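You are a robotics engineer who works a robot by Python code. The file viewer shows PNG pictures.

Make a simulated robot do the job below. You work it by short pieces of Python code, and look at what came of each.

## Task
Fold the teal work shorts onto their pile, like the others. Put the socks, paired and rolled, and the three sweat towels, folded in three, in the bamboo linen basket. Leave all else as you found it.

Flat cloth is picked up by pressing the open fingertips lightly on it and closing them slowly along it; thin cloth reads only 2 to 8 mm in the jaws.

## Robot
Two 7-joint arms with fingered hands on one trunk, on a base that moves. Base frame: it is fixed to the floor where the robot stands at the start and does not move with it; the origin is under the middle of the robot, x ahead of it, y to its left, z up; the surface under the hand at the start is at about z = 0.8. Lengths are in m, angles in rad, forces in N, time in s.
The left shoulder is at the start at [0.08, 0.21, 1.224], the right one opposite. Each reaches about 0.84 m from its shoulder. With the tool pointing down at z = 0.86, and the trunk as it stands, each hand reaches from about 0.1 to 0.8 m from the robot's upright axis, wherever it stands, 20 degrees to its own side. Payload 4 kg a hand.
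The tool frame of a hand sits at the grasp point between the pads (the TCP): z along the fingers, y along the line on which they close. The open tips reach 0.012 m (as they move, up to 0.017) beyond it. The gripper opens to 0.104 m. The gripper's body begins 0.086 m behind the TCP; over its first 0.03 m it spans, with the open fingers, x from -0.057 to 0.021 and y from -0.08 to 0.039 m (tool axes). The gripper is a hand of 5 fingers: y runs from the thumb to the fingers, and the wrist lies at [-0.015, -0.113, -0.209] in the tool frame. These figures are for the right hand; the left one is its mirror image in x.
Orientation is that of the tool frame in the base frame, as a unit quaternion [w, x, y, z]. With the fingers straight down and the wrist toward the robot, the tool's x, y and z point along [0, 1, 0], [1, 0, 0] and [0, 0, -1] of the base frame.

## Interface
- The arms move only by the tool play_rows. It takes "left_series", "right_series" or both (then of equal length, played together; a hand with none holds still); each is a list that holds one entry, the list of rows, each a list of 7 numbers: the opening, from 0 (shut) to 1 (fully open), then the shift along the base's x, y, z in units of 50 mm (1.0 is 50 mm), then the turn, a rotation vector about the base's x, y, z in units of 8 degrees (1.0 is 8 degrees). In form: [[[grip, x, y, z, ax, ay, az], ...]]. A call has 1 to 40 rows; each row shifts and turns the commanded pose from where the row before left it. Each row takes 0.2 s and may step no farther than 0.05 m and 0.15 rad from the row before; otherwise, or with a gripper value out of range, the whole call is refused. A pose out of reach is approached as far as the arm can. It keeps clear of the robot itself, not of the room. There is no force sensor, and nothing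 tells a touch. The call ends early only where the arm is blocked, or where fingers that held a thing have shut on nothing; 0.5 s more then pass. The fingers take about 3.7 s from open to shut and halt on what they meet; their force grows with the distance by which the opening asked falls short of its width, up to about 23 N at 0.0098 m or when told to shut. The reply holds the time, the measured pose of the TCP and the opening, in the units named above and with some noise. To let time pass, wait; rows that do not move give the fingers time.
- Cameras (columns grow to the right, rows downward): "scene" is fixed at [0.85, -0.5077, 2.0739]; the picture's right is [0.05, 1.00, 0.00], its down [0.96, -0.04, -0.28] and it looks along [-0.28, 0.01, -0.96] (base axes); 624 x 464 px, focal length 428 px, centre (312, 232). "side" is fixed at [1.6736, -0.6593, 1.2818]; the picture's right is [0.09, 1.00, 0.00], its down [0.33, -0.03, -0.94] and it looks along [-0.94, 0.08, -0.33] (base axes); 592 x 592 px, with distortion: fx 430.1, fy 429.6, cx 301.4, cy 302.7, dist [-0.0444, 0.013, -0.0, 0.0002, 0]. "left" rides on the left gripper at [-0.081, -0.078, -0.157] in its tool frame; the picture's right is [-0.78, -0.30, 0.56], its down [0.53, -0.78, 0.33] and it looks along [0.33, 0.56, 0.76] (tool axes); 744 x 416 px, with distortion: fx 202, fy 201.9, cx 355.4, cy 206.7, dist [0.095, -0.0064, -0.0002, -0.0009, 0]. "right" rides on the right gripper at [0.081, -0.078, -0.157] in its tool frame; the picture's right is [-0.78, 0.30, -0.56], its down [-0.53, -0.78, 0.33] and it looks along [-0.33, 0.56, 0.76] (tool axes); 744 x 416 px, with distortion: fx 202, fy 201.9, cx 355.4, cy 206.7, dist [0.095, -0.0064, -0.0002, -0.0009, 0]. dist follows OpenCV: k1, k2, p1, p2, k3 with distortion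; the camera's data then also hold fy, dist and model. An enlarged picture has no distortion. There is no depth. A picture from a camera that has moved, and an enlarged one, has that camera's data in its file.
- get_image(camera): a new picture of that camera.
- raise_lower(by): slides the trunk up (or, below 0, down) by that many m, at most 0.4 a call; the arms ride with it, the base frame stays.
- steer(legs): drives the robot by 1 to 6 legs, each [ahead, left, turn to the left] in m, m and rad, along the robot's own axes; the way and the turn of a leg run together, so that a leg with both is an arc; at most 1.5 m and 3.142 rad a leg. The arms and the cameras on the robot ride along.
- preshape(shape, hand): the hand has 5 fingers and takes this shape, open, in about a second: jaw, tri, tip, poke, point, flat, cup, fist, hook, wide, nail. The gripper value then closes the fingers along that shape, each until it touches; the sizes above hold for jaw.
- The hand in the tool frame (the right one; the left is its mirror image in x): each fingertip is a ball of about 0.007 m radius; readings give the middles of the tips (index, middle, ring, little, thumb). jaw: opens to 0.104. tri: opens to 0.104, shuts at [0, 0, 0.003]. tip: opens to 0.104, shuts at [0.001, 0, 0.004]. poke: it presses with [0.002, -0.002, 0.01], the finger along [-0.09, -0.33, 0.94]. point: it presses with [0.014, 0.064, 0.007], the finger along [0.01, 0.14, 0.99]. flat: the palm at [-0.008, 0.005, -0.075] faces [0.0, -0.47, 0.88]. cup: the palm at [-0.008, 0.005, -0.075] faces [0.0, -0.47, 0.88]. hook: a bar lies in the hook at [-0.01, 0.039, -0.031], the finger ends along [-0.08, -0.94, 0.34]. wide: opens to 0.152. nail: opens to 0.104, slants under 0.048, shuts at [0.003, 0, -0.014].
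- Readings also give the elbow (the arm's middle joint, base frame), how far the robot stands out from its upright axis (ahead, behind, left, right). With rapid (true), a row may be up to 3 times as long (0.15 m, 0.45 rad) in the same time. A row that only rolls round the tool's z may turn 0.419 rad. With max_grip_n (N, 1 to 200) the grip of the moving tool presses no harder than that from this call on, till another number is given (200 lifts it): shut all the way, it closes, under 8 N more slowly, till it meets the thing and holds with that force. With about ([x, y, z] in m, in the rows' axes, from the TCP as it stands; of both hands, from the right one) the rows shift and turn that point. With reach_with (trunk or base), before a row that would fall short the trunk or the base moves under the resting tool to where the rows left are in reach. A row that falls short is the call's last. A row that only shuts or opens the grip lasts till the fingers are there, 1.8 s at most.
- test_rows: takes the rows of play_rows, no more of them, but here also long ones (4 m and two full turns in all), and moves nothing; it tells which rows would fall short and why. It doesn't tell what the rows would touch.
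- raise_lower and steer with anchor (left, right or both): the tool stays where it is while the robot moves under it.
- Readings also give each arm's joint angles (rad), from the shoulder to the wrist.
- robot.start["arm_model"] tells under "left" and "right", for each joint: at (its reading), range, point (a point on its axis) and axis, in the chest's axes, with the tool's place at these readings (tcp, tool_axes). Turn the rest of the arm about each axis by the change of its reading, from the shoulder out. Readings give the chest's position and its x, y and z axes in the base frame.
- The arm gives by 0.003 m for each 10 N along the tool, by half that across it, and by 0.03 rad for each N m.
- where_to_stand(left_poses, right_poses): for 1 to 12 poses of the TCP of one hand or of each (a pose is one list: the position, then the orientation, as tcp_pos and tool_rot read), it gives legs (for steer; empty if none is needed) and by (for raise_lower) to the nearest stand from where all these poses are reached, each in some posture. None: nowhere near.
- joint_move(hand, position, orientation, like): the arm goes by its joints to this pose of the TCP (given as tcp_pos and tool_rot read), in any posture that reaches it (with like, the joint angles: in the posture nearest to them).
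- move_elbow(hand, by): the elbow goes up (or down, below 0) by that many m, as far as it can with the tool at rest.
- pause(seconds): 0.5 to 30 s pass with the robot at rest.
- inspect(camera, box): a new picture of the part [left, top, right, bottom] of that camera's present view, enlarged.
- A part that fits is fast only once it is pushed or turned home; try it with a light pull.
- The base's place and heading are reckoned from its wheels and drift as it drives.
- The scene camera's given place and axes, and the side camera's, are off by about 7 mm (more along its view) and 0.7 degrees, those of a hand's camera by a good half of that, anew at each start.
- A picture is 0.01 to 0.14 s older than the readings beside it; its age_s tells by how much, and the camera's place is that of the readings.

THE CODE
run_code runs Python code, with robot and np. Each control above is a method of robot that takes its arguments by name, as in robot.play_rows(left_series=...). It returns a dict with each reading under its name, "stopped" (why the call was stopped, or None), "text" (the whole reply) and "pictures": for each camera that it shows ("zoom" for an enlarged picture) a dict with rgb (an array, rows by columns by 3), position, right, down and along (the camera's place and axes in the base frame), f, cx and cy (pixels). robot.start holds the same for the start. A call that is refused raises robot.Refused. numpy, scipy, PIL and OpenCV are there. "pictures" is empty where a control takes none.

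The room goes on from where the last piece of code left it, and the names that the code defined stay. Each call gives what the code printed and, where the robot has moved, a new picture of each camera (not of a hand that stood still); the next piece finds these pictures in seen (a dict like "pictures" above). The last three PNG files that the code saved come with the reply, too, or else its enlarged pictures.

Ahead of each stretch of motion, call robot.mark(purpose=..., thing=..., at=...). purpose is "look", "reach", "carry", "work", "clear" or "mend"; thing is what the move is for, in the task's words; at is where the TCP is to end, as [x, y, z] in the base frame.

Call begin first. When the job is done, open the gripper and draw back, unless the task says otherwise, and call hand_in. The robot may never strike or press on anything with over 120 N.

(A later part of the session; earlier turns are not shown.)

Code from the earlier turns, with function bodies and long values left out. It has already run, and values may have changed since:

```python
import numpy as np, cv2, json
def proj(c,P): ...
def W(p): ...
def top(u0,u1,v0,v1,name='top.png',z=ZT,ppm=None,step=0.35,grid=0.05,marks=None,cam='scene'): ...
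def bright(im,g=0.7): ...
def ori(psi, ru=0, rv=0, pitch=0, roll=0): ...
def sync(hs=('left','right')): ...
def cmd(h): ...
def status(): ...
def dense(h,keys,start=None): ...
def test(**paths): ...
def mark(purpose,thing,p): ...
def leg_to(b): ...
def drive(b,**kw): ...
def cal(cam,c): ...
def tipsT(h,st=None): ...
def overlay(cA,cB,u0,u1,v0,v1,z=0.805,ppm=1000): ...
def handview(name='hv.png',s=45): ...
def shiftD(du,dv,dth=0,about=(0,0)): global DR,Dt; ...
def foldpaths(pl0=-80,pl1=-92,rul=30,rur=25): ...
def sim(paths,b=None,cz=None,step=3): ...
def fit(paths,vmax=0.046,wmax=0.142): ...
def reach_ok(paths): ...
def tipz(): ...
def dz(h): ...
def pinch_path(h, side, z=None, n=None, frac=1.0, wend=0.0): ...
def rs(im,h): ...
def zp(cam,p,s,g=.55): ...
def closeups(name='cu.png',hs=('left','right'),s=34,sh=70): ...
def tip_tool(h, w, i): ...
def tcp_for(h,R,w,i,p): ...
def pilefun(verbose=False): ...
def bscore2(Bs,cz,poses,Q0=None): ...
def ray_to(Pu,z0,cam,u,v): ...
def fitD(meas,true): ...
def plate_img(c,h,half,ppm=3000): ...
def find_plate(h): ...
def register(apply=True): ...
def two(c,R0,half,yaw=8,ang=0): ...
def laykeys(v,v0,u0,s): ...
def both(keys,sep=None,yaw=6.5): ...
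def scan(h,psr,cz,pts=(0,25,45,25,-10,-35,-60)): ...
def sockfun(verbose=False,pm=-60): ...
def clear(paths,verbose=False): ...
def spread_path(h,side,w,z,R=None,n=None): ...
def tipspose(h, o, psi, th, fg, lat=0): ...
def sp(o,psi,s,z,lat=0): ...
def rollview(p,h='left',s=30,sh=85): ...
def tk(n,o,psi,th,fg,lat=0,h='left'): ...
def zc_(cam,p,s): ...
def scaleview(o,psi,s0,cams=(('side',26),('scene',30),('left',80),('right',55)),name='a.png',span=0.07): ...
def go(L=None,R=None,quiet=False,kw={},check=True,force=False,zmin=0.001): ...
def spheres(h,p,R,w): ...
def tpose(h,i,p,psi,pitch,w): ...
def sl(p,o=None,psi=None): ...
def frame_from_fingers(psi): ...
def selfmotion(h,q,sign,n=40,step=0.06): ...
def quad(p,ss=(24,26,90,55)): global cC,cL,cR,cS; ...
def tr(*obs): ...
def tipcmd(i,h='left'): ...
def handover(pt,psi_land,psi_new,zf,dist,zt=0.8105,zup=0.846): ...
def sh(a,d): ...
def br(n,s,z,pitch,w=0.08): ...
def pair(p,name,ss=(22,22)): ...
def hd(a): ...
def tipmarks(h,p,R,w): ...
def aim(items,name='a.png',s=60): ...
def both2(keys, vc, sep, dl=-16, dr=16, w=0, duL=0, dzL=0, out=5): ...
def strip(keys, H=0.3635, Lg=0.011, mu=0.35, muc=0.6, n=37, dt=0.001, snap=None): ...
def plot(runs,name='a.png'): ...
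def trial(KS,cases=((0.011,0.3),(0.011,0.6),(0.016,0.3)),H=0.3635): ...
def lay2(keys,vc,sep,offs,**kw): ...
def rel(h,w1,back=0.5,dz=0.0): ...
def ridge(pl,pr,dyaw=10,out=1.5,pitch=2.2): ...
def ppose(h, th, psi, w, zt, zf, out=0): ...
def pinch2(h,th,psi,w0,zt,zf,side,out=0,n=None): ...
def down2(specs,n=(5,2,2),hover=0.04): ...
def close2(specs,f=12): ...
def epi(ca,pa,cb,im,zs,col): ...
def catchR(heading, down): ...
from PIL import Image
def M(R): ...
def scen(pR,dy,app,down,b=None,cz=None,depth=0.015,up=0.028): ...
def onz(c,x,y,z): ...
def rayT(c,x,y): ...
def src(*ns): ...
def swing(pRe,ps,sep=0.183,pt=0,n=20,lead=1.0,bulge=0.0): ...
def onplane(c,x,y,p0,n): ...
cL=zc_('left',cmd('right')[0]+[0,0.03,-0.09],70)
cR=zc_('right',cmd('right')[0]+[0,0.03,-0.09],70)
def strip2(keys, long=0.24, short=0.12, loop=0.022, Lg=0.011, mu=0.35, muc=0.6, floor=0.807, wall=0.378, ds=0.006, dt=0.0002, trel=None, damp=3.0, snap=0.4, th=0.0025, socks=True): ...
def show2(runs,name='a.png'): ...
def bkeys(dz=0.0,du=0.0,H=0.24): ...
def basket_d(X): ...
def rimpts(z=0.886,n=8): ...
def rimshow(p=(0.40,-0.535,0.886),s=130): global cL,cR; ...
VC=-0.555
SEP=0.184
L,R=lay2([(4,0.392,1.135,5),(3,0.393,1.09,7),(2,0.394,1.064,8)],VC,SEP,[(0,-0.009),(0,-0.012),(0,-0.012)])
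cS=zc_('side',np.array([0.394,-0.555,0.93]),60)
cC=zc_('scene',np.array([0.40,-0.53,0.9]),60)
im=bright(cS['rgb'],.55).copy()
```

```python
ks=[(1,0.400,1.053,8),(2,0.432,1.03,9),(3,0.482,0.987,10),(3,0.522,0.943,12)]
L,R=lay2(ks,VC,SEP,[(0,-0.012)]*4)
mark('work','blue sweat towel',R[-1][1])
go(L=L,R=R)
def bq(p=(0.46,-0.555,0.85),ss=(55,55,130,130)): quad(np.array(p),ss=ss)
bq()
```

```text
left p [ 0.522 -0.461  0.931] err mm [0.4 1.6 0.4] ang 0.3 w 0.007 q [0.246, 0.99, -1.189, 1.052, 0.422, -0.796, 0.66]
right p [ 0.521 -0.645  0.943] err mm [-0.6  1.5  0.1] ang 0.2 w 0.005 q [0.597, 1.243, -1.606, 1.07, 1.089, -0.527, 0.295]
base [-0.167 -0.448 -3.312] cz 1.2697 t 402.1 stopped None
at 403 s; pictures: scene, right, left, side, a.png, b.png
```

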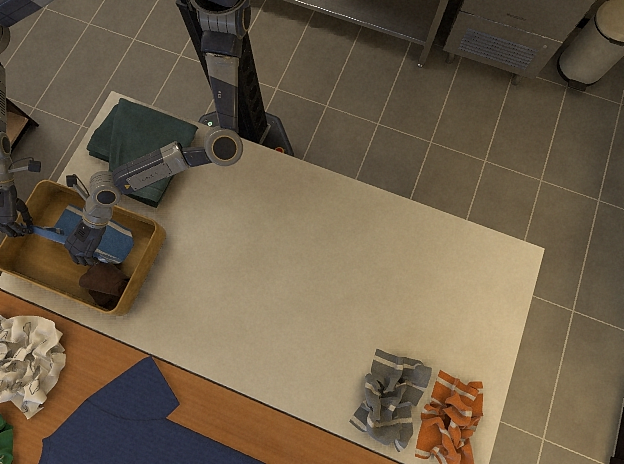

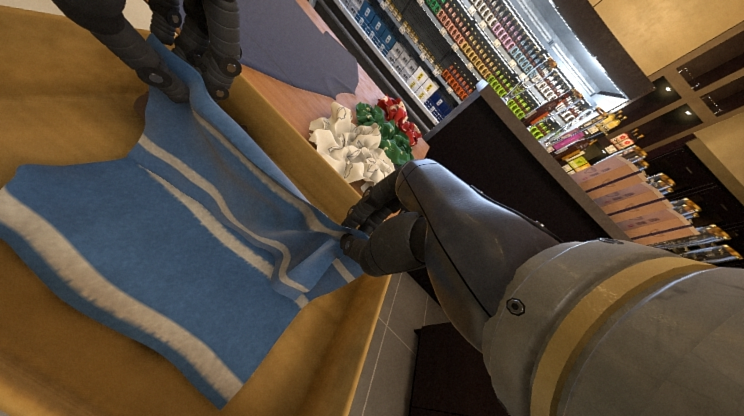

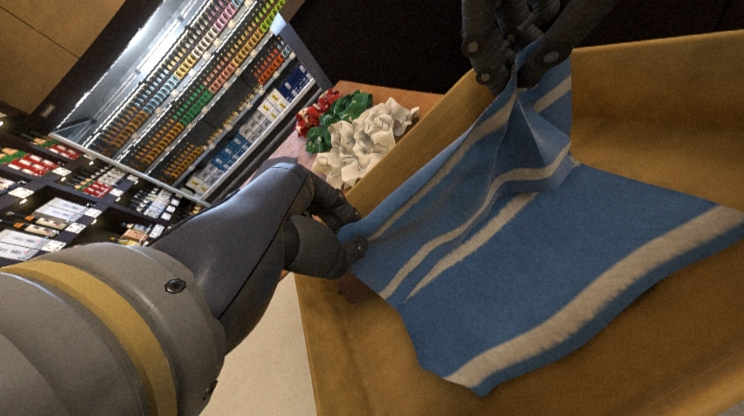

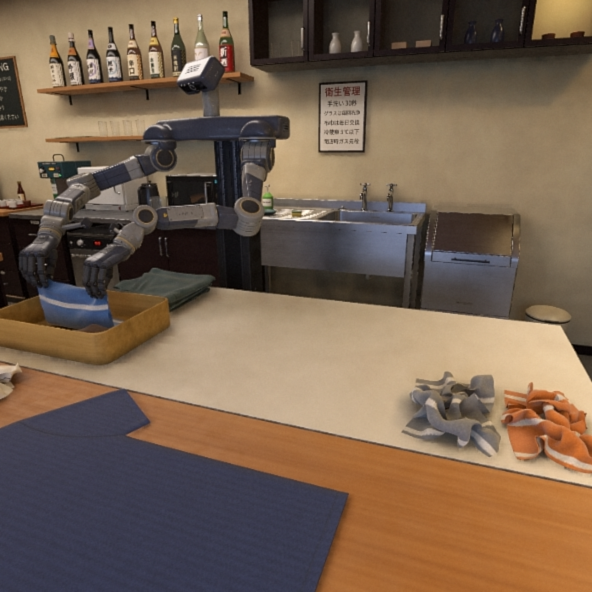

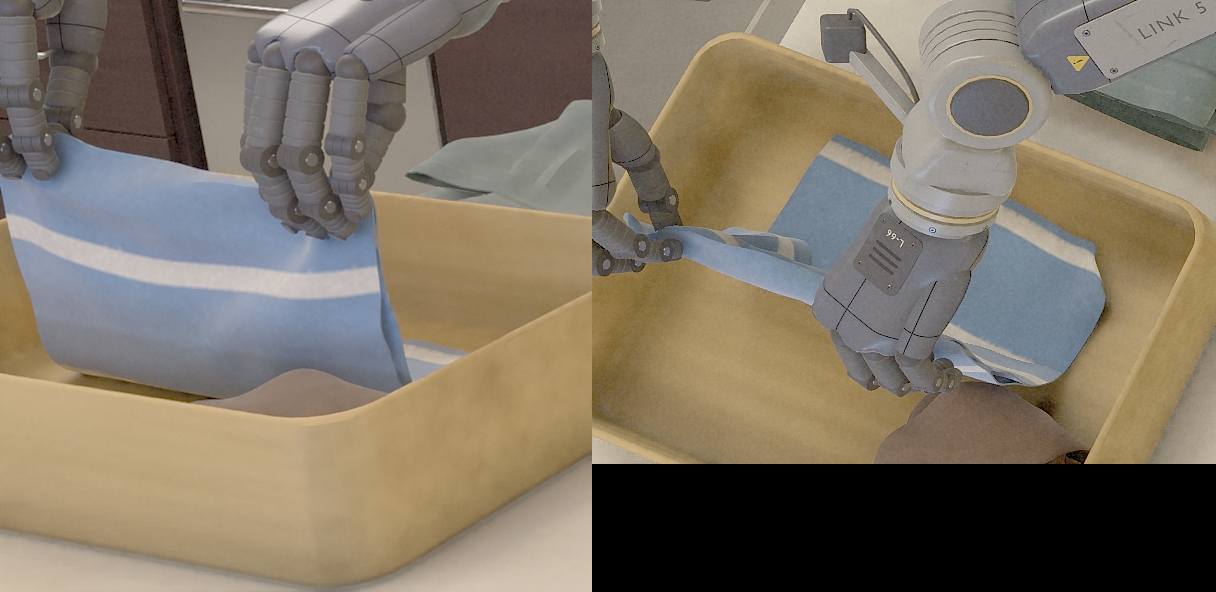

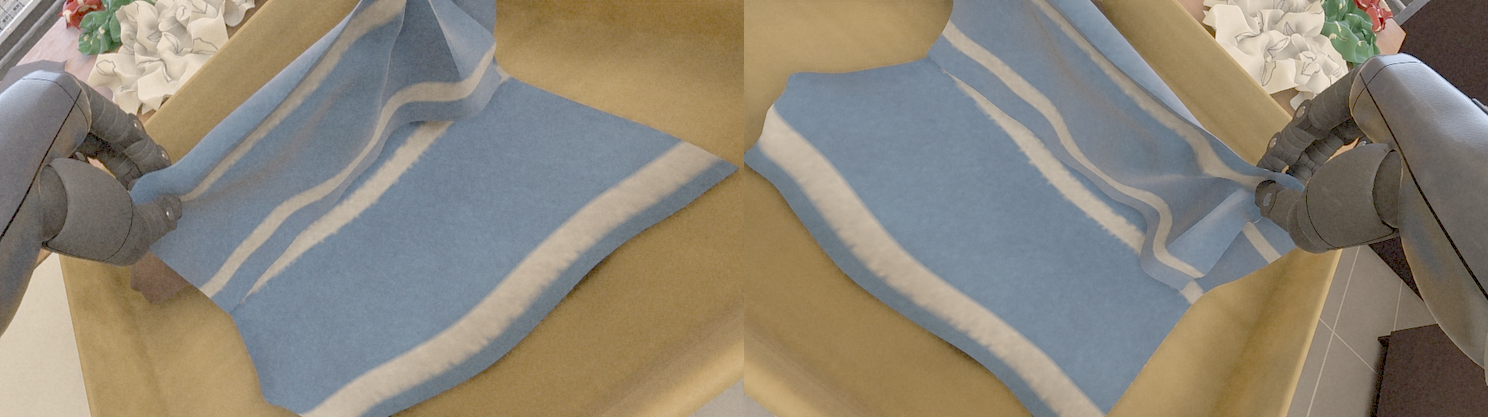

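```python
top(0.35,0.58,-0.73,-0.35,name='a.png',z=0.809,grid=0.02)
cL=zc_('left',np.array([0.42,-0.45,0.81]),60);cR=zc_('right',np.array([0.42,-0.45,0.81]),60)
Image.fromarray(np.hstack([bright(cL['rgb'],.5),bright(cR['rgb'],.5)])).save('b.png')
cS=zc_('side',np.array([0.44,-0.45,0.82]),24);Image.fromarray(bright(cS['rgb'],.5)).save('c.png')
```

```text
at 403 s; pictures: a.png, b.png, c.png
```

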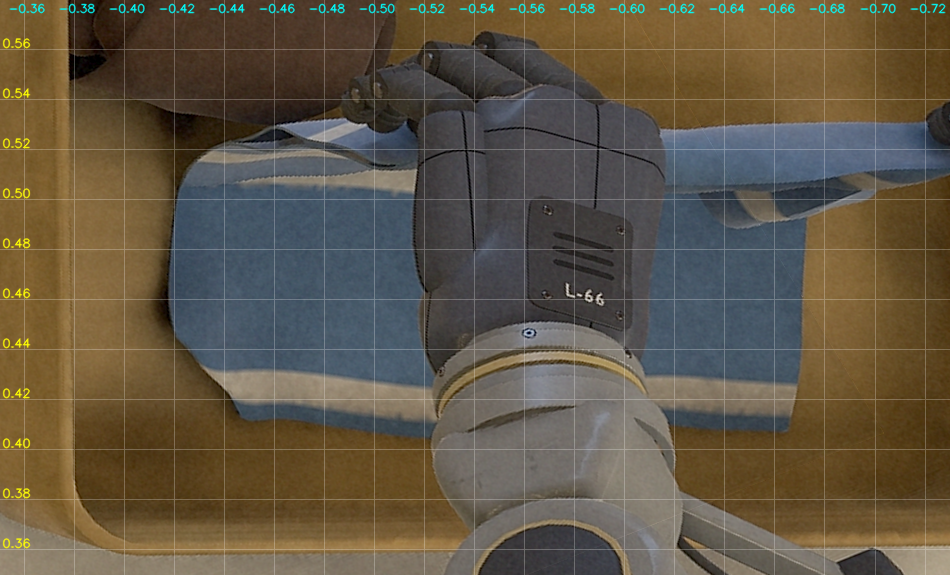

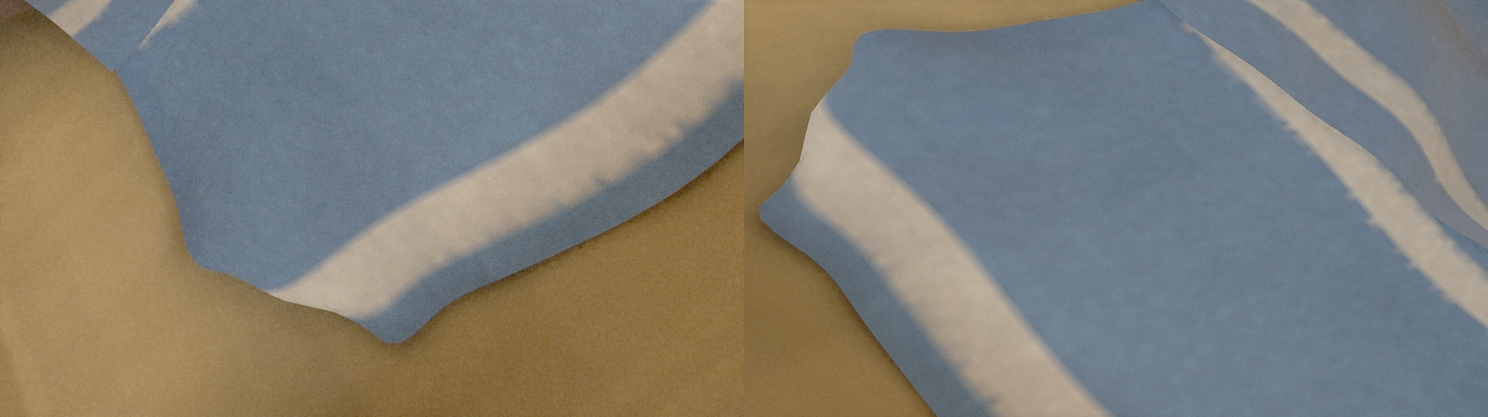

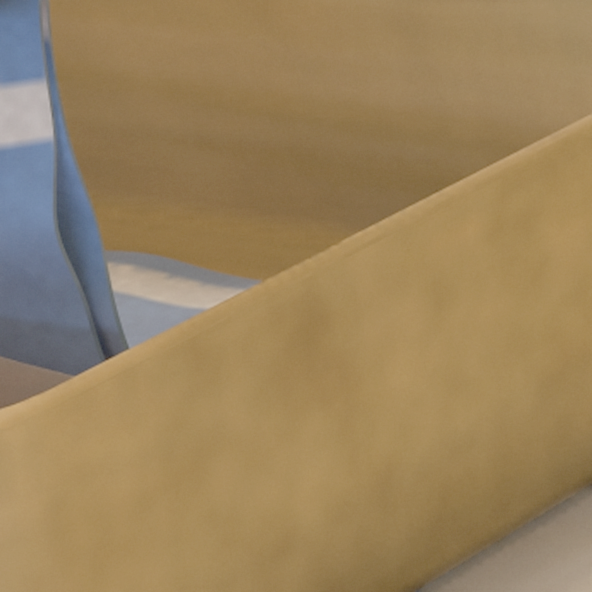

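```python
ks=[(2,0.518,0.922,11),(2,0.484,0.903,8),(2,0.452,0.881,5),(3,0.425,0.857,3)]
L,R=lay2(ks,VC,SEP,[(0,-0.012),(0.003,-0.011),(0.006,-0.009),(0.008,-0.008)])
P=fit({'left':dense('left',L),'right':dense('right',R)});print(np.round(clear(P)[2],3))
mark('work','blue sweat towel',R[-1][1])
go(L=L,R=R)
bq((0.45,-0.555,0.84),ss=(55,55,150,150))
```

```text
[0.063 0.055 0.047 0.041 0.036 0.033 0.032 0.02  0.011]
left p [ 0.434 -0.462  0.849] err mm [1.  1.3 0.3] ang 0.4 w 0.007 q [0.346, 0.785, -1.278, 1.204, 0.346, -0.869, 0.723]
right p [ 0.425 -0.645  0.857] err mm [0.4 1.8 0.3] ang 0.2 w 0.005 q [0.768, 1.1, -1.749, 1.269, 0.932, -0.576, 0.433]
base [-0.167 -0.448 -3.312] cz 1.2688 t 406.2 stopped None
at 406 s; pictures: scene, right, left, side, a.png, b.png
```

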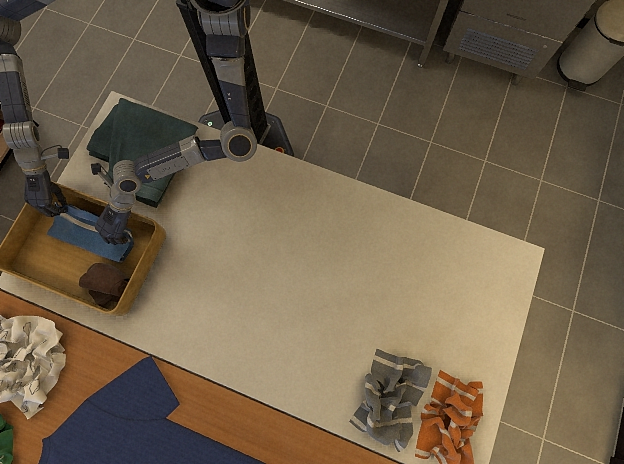

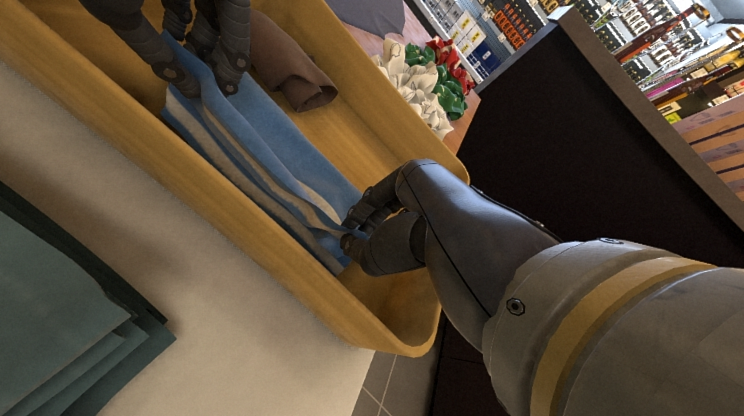

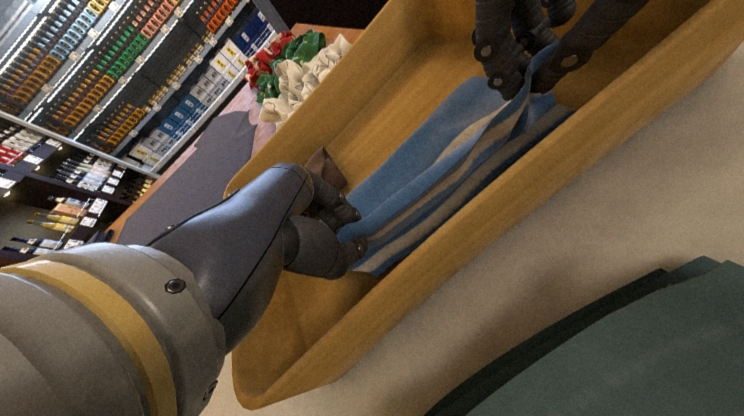

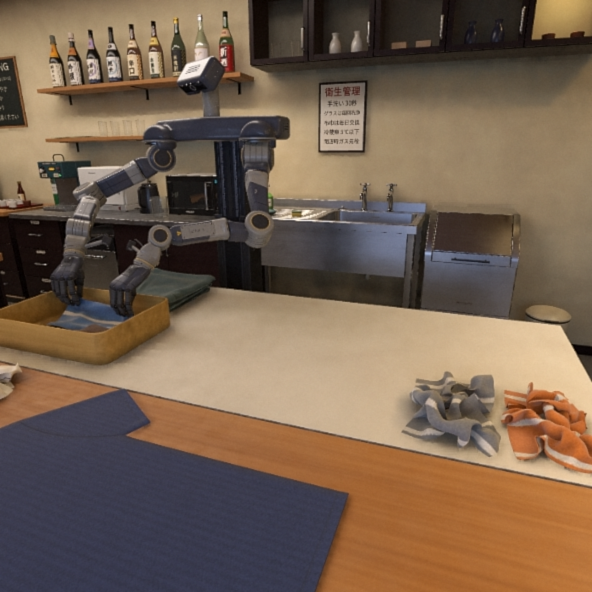

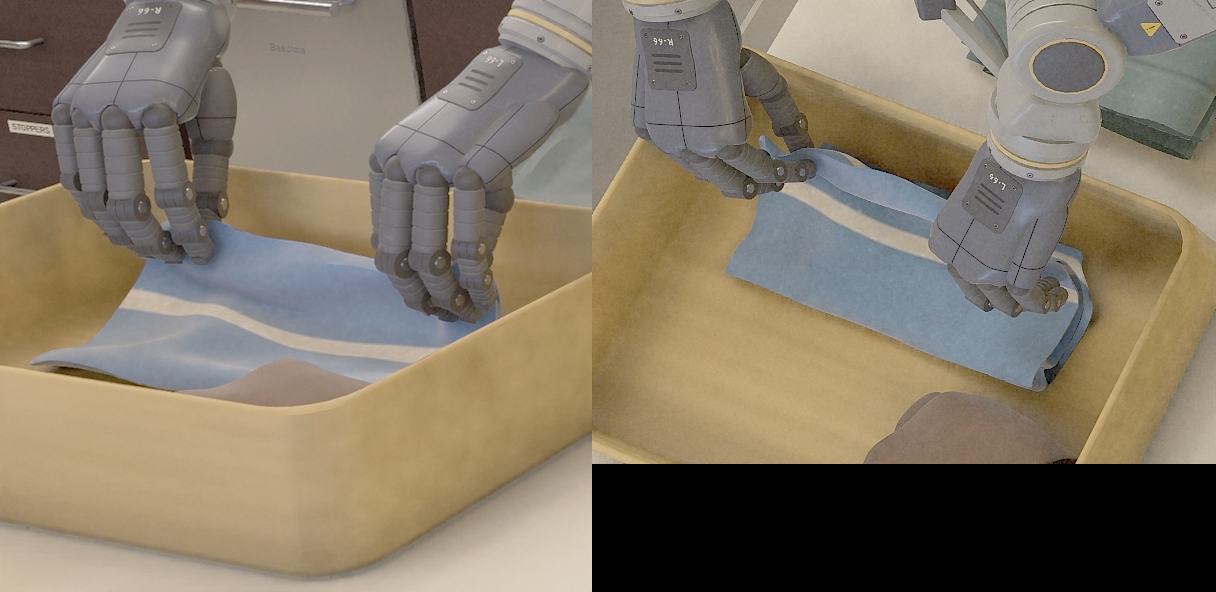

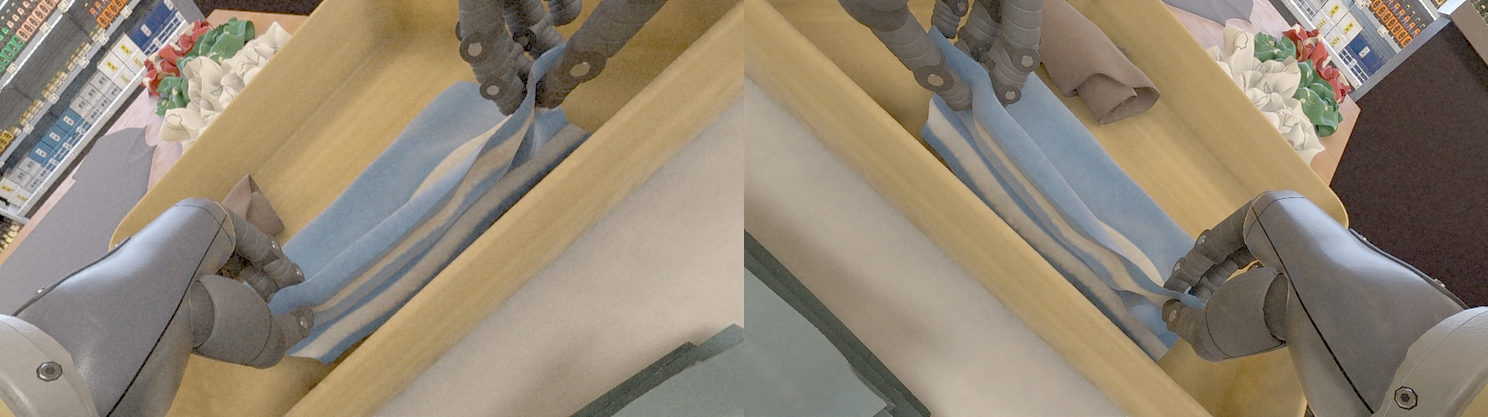

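```python
def letgo(w=0.024,up=(0.05,0.12),du=(-0.008,-0.02),n=(4,4,3)):
    K={}
    for h in('left','right'):
        p,R=cmd(h);y=R[:,1].copy();y[2]=0;p1=p+0.35*y*(w-0.006)
        K[h]=[(n[0],p1,R,w),(1,p1+[0,0,0.003],R,w+0.002),(n[1],p1+[du[0],0,up[0]],R,w+0.004),(n[2],p1+[du[1],0,up[1]],R,w+0.008)]
    return K
K=letgo();P=fit({h:dense(h,K[h]) for h in K});print(np.round(clear(P)[2],3))
mark('clear','blue sweat towel',K['right'][-1][1])
go(L=K['left'],R=K['right'])
bq((0.45,-0.555,0.83),ss=(45,50,130,130))
```

```text
[0.012 0.012 0.012 0.011 0.012 0.011 0.013 0.02  0.022 0.032 0.049 0.073]
left p [ 0.42  -0.464  0.97 ] err mm [0.6 1.1 0.7] ang 0.4 w 0.0321 q [0.368, 0.935, -1.196, 1.477, 0.468, -1.199, 0.724]
right p [ 0.412 -0.643  0.978] err mm [0.6 1.7 0.5] ang 0.2 w 0.0333 q [0.84, 1.316, -1.637, 1.531, 1.056, -0.812, 0.508]
base [-0.167 -0.448 -3.312] cz 1.2691 t 409.5 stopped None
at 409 s; pictures: scene, right, left, side, a.png, b.png
```

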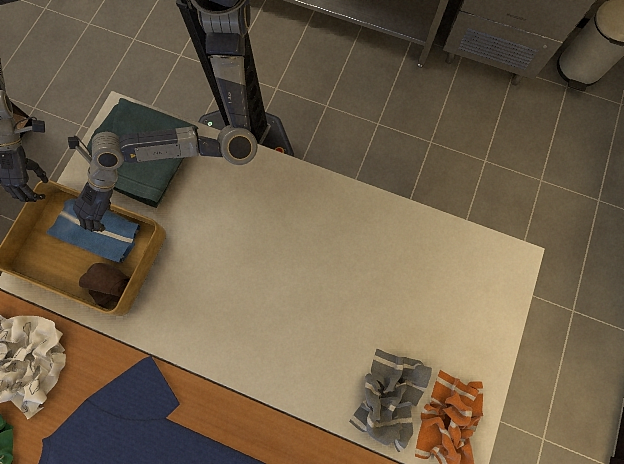

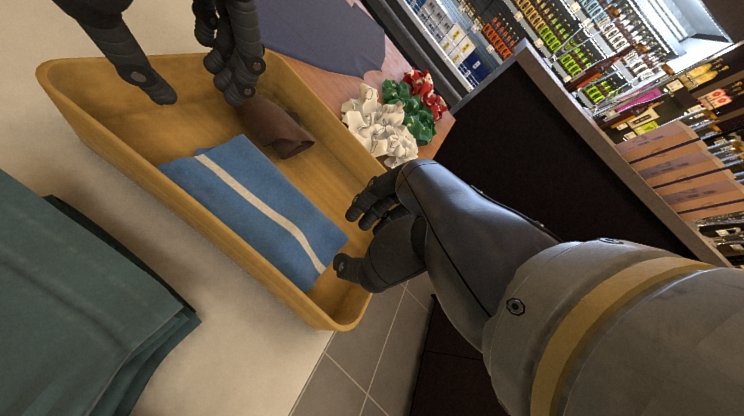

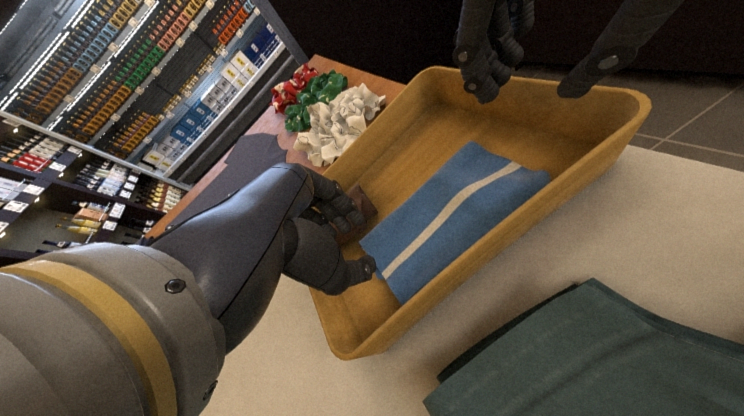

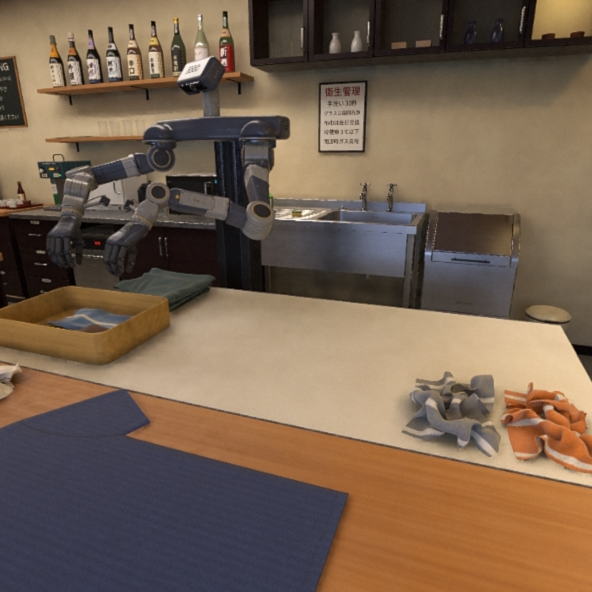

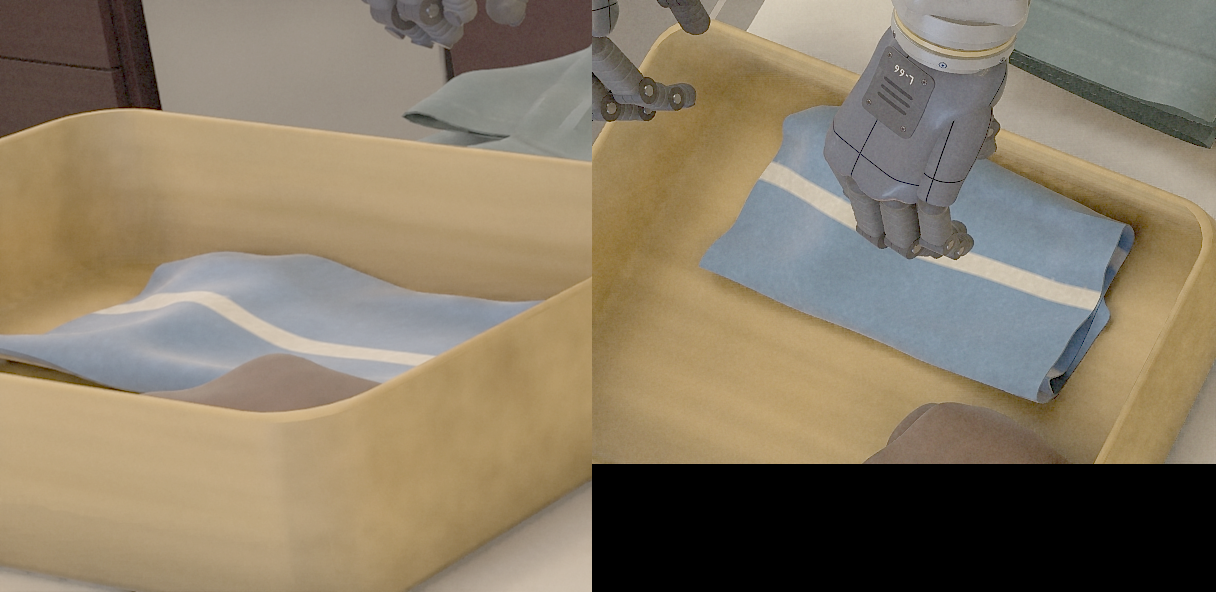

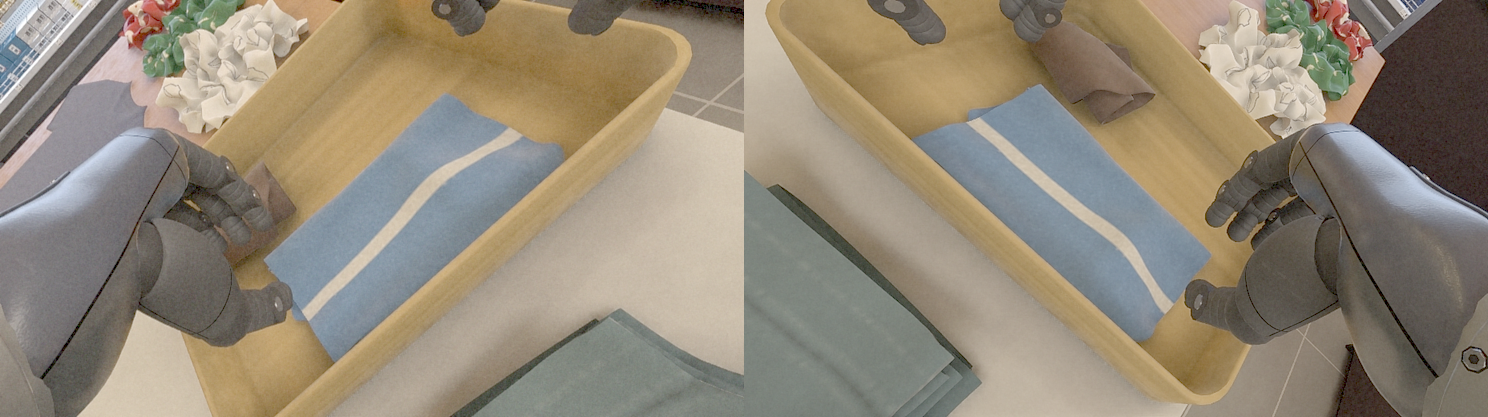

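```python
quad(np.array([0.46,-0.61,0.82]),ss=(24,30,70,70))
Image.fromarray(bright(cL['rgb'],.5)).resize((1488,832)).save('b.png')
top(0.35,0.58,-0.73,-0.35,name='c.png',z=0.815,grid=0.02)
```

```text
at 409 s; pictures: a.png, b.png, c.png
```

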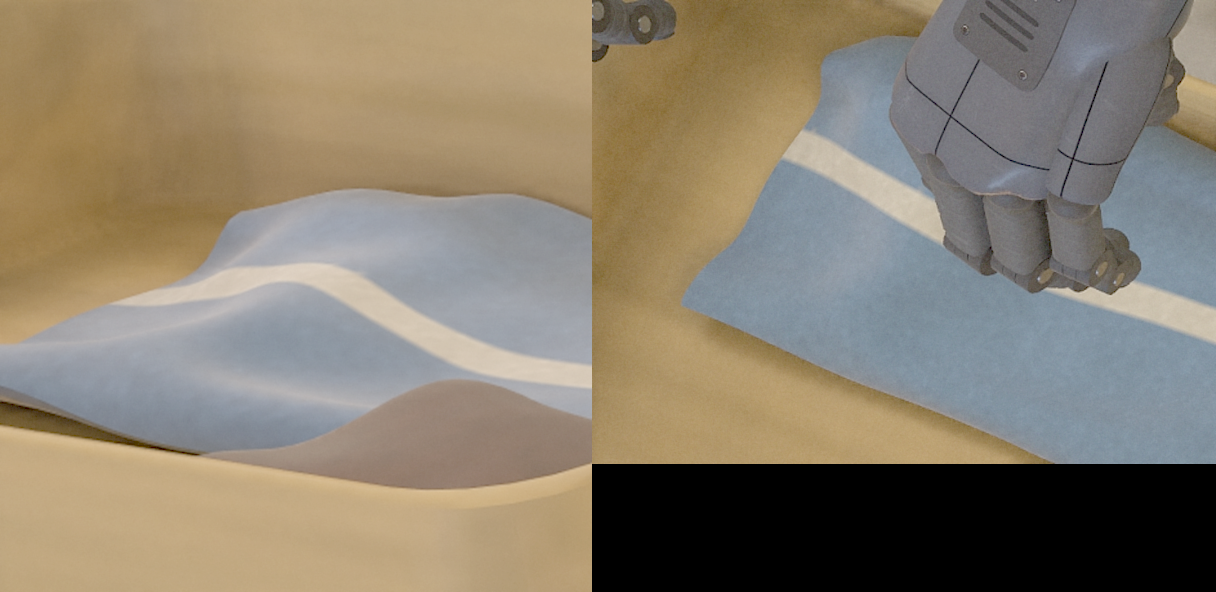

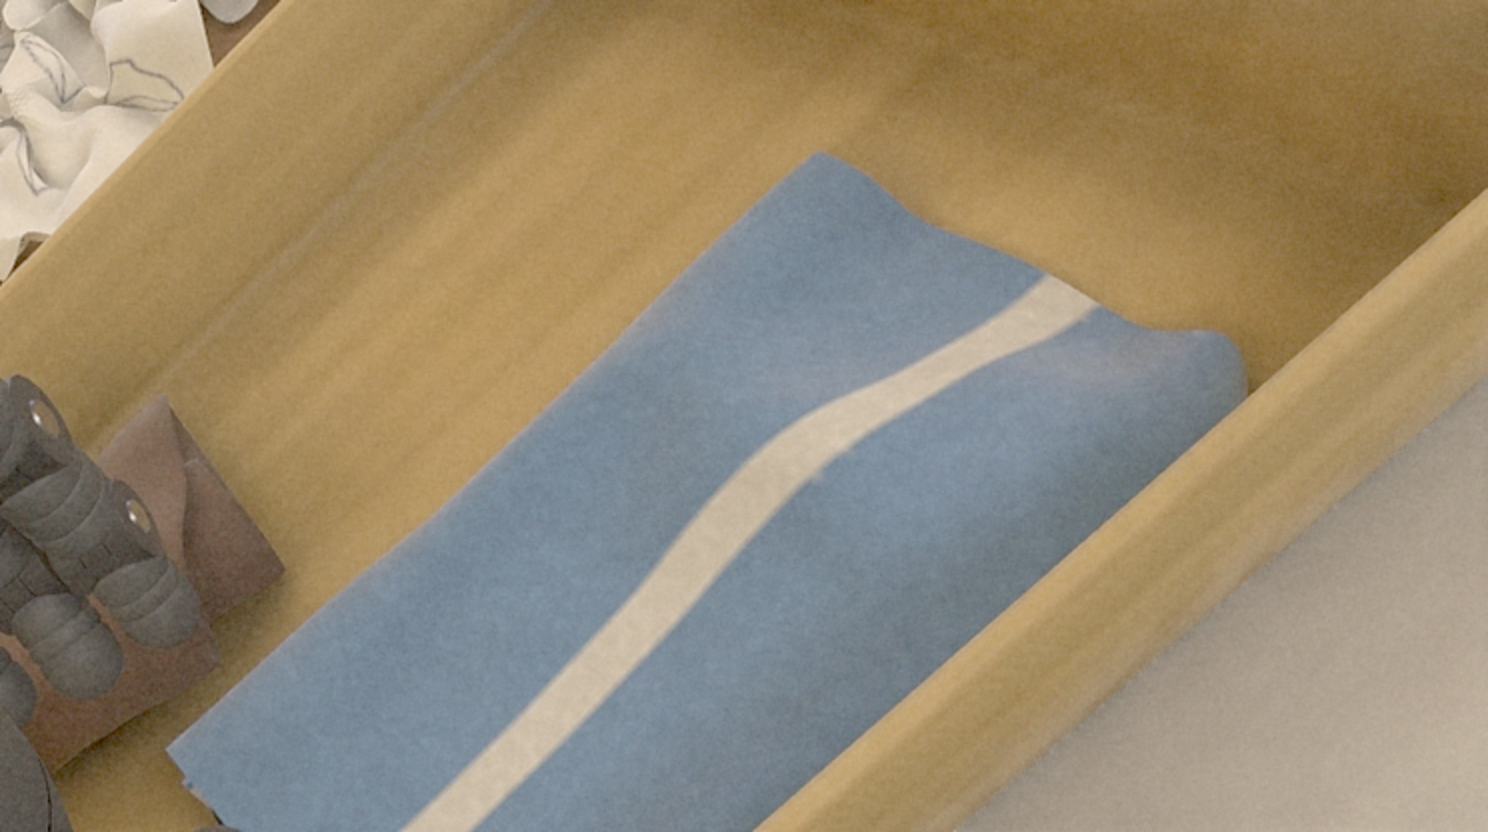

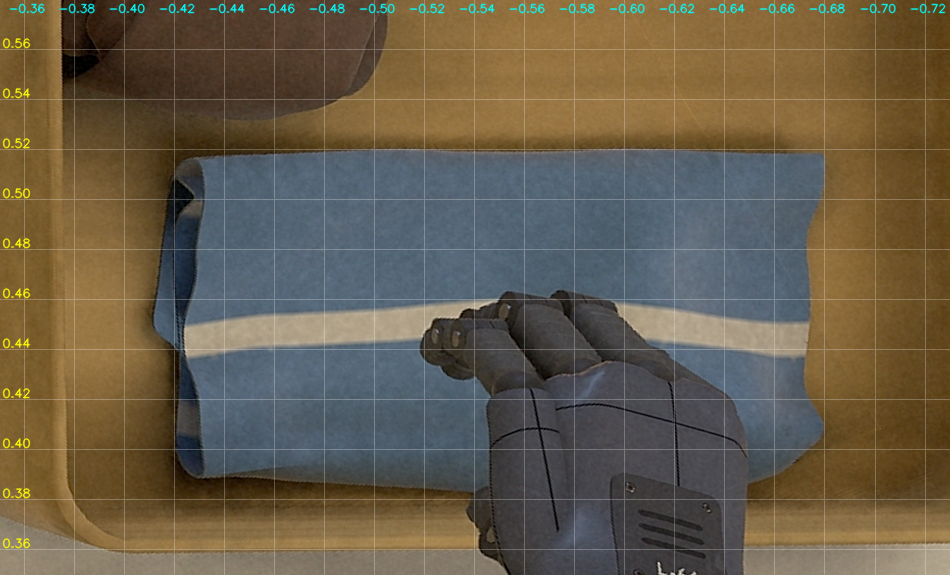

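```python
Rp=ori(6,pitch=-1,ru=0);pp=np.array([0.442,-0.608,0.8235])
Rk=[(4,pp+[0,0,0.045],Rp,0.036),(3,pp,Rp,0.036),(2,pp,Rp,0.036),(2,pp+[0,0,0.04],Rp,0.036),(3,[0.43,-0.635,0.96],ori(14,ru=4,pitch=3),0.036)]
P=fit({'right':dense('right',Rk)});print([np.round(x,3) for x in clear(P)])
mark('work','blue sweat towel',pp)
go(R=Rk)
quad(np.array([0.46,-0.58,0.82]),ss=(34,45,90,100))
```

```text
[array([0.026, 0.028, 0.045, 0.048, 0.051, 0.051, 0.052, 0.052, 0.052, 0.051, 0.049, 0.045, 0.028, 0.034]), array([0.148, 0.118, 0.092, 0.071, 0.051, 0.033, 0.026, 0.026, 0.026, 0.04 , 0.066, 0.093, 0.126, 0.165]), array([0.051, 0.033, 0.029, 0.02 , 0.016, 0.013, 0.01 , 0.01 , 0.01 , 0.013, 0.019, 0.03 , 0.039, 0.067])]
left p [ 0.42  -0.463  0.969] err mm [ 1.4  1.4 -0.2] ang 0.3 w 0.0321 q [0.368, 0.934, -1.197, 1.475, 0.468, -1.196, 0.723]
right p [ 0.431 -0.633  0.96 ] err mm [1.3 2.4 0.1] ang 0.2 w 0.0368 q [0.757, 1.29, -1.644, 1.442, 0.995, -0.794, 0.569]
base [-0.167 -0.448 -3.312] cz 1.2696 t 412.8 stopped None
at 413 s; pictures: scene, right, side, a.png, b.png
```

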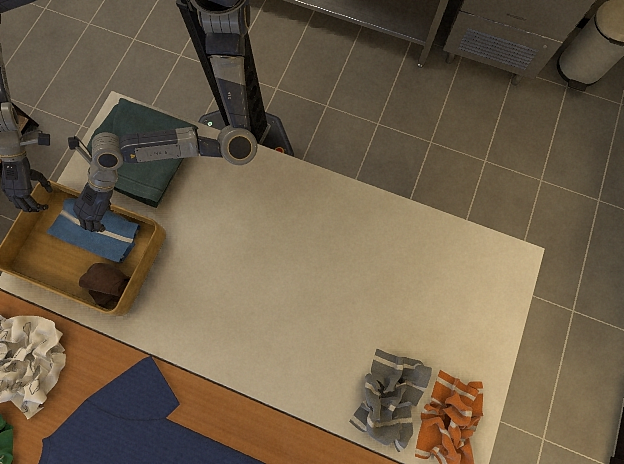

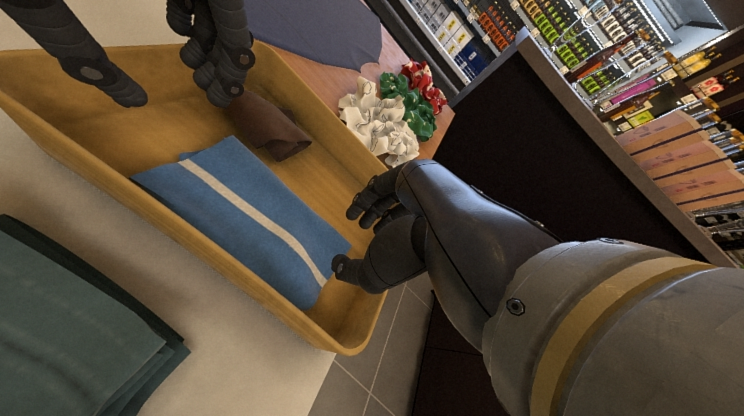

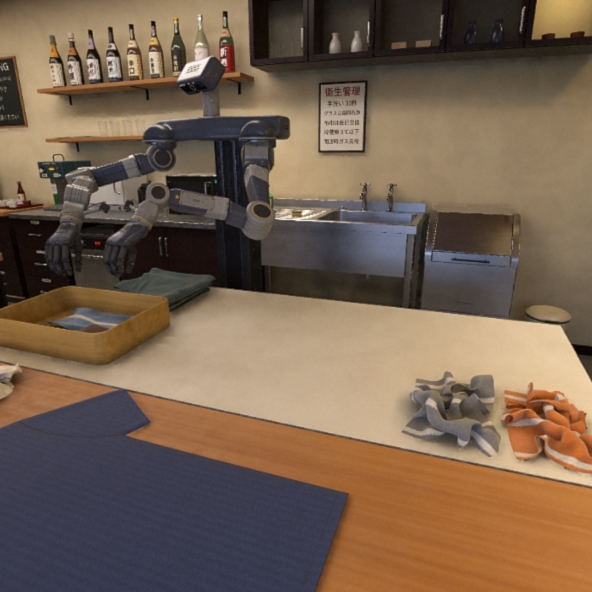

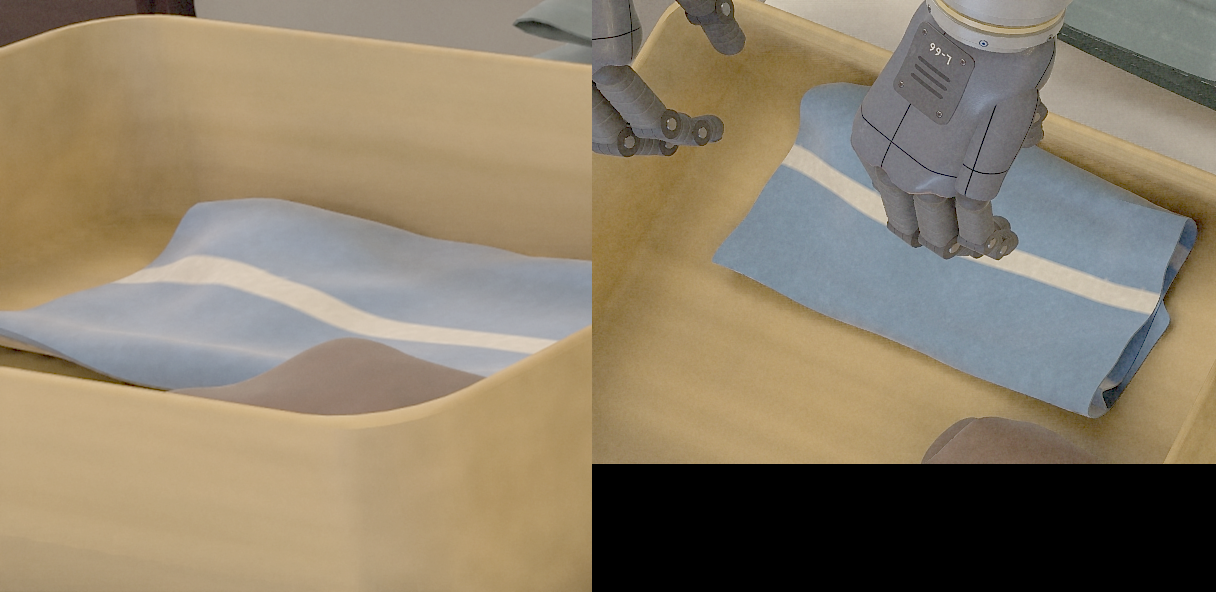

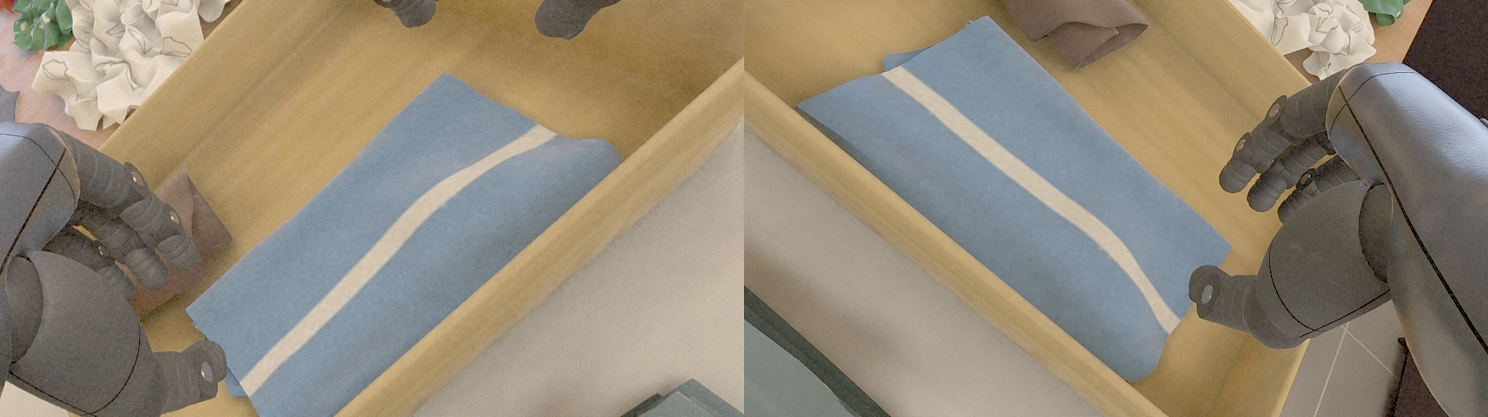

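```python
top(0.40,0.76,0.30,0.78,name='a.png',z=0.803,grid=0.02)
cS=zc_('side',np.array([0.55,0.45,0.82]),58);cS2=zc_('side',np.array([0.55,0.63,0.82]),58)
Image.fromarray(np.hstack([bright(cS['rgb'],.6),bright(cS2['rgb'],.6)])).save('b.png')
cC=zc_('scene',np.array([0.48,0.49,0.81]),26);Image.fromarray(bright(cC['rgb'],.6)).resize((1248,928)).save('c.png')
```

```text
at 413 s; pictures: a.png, b.png, c.png
```

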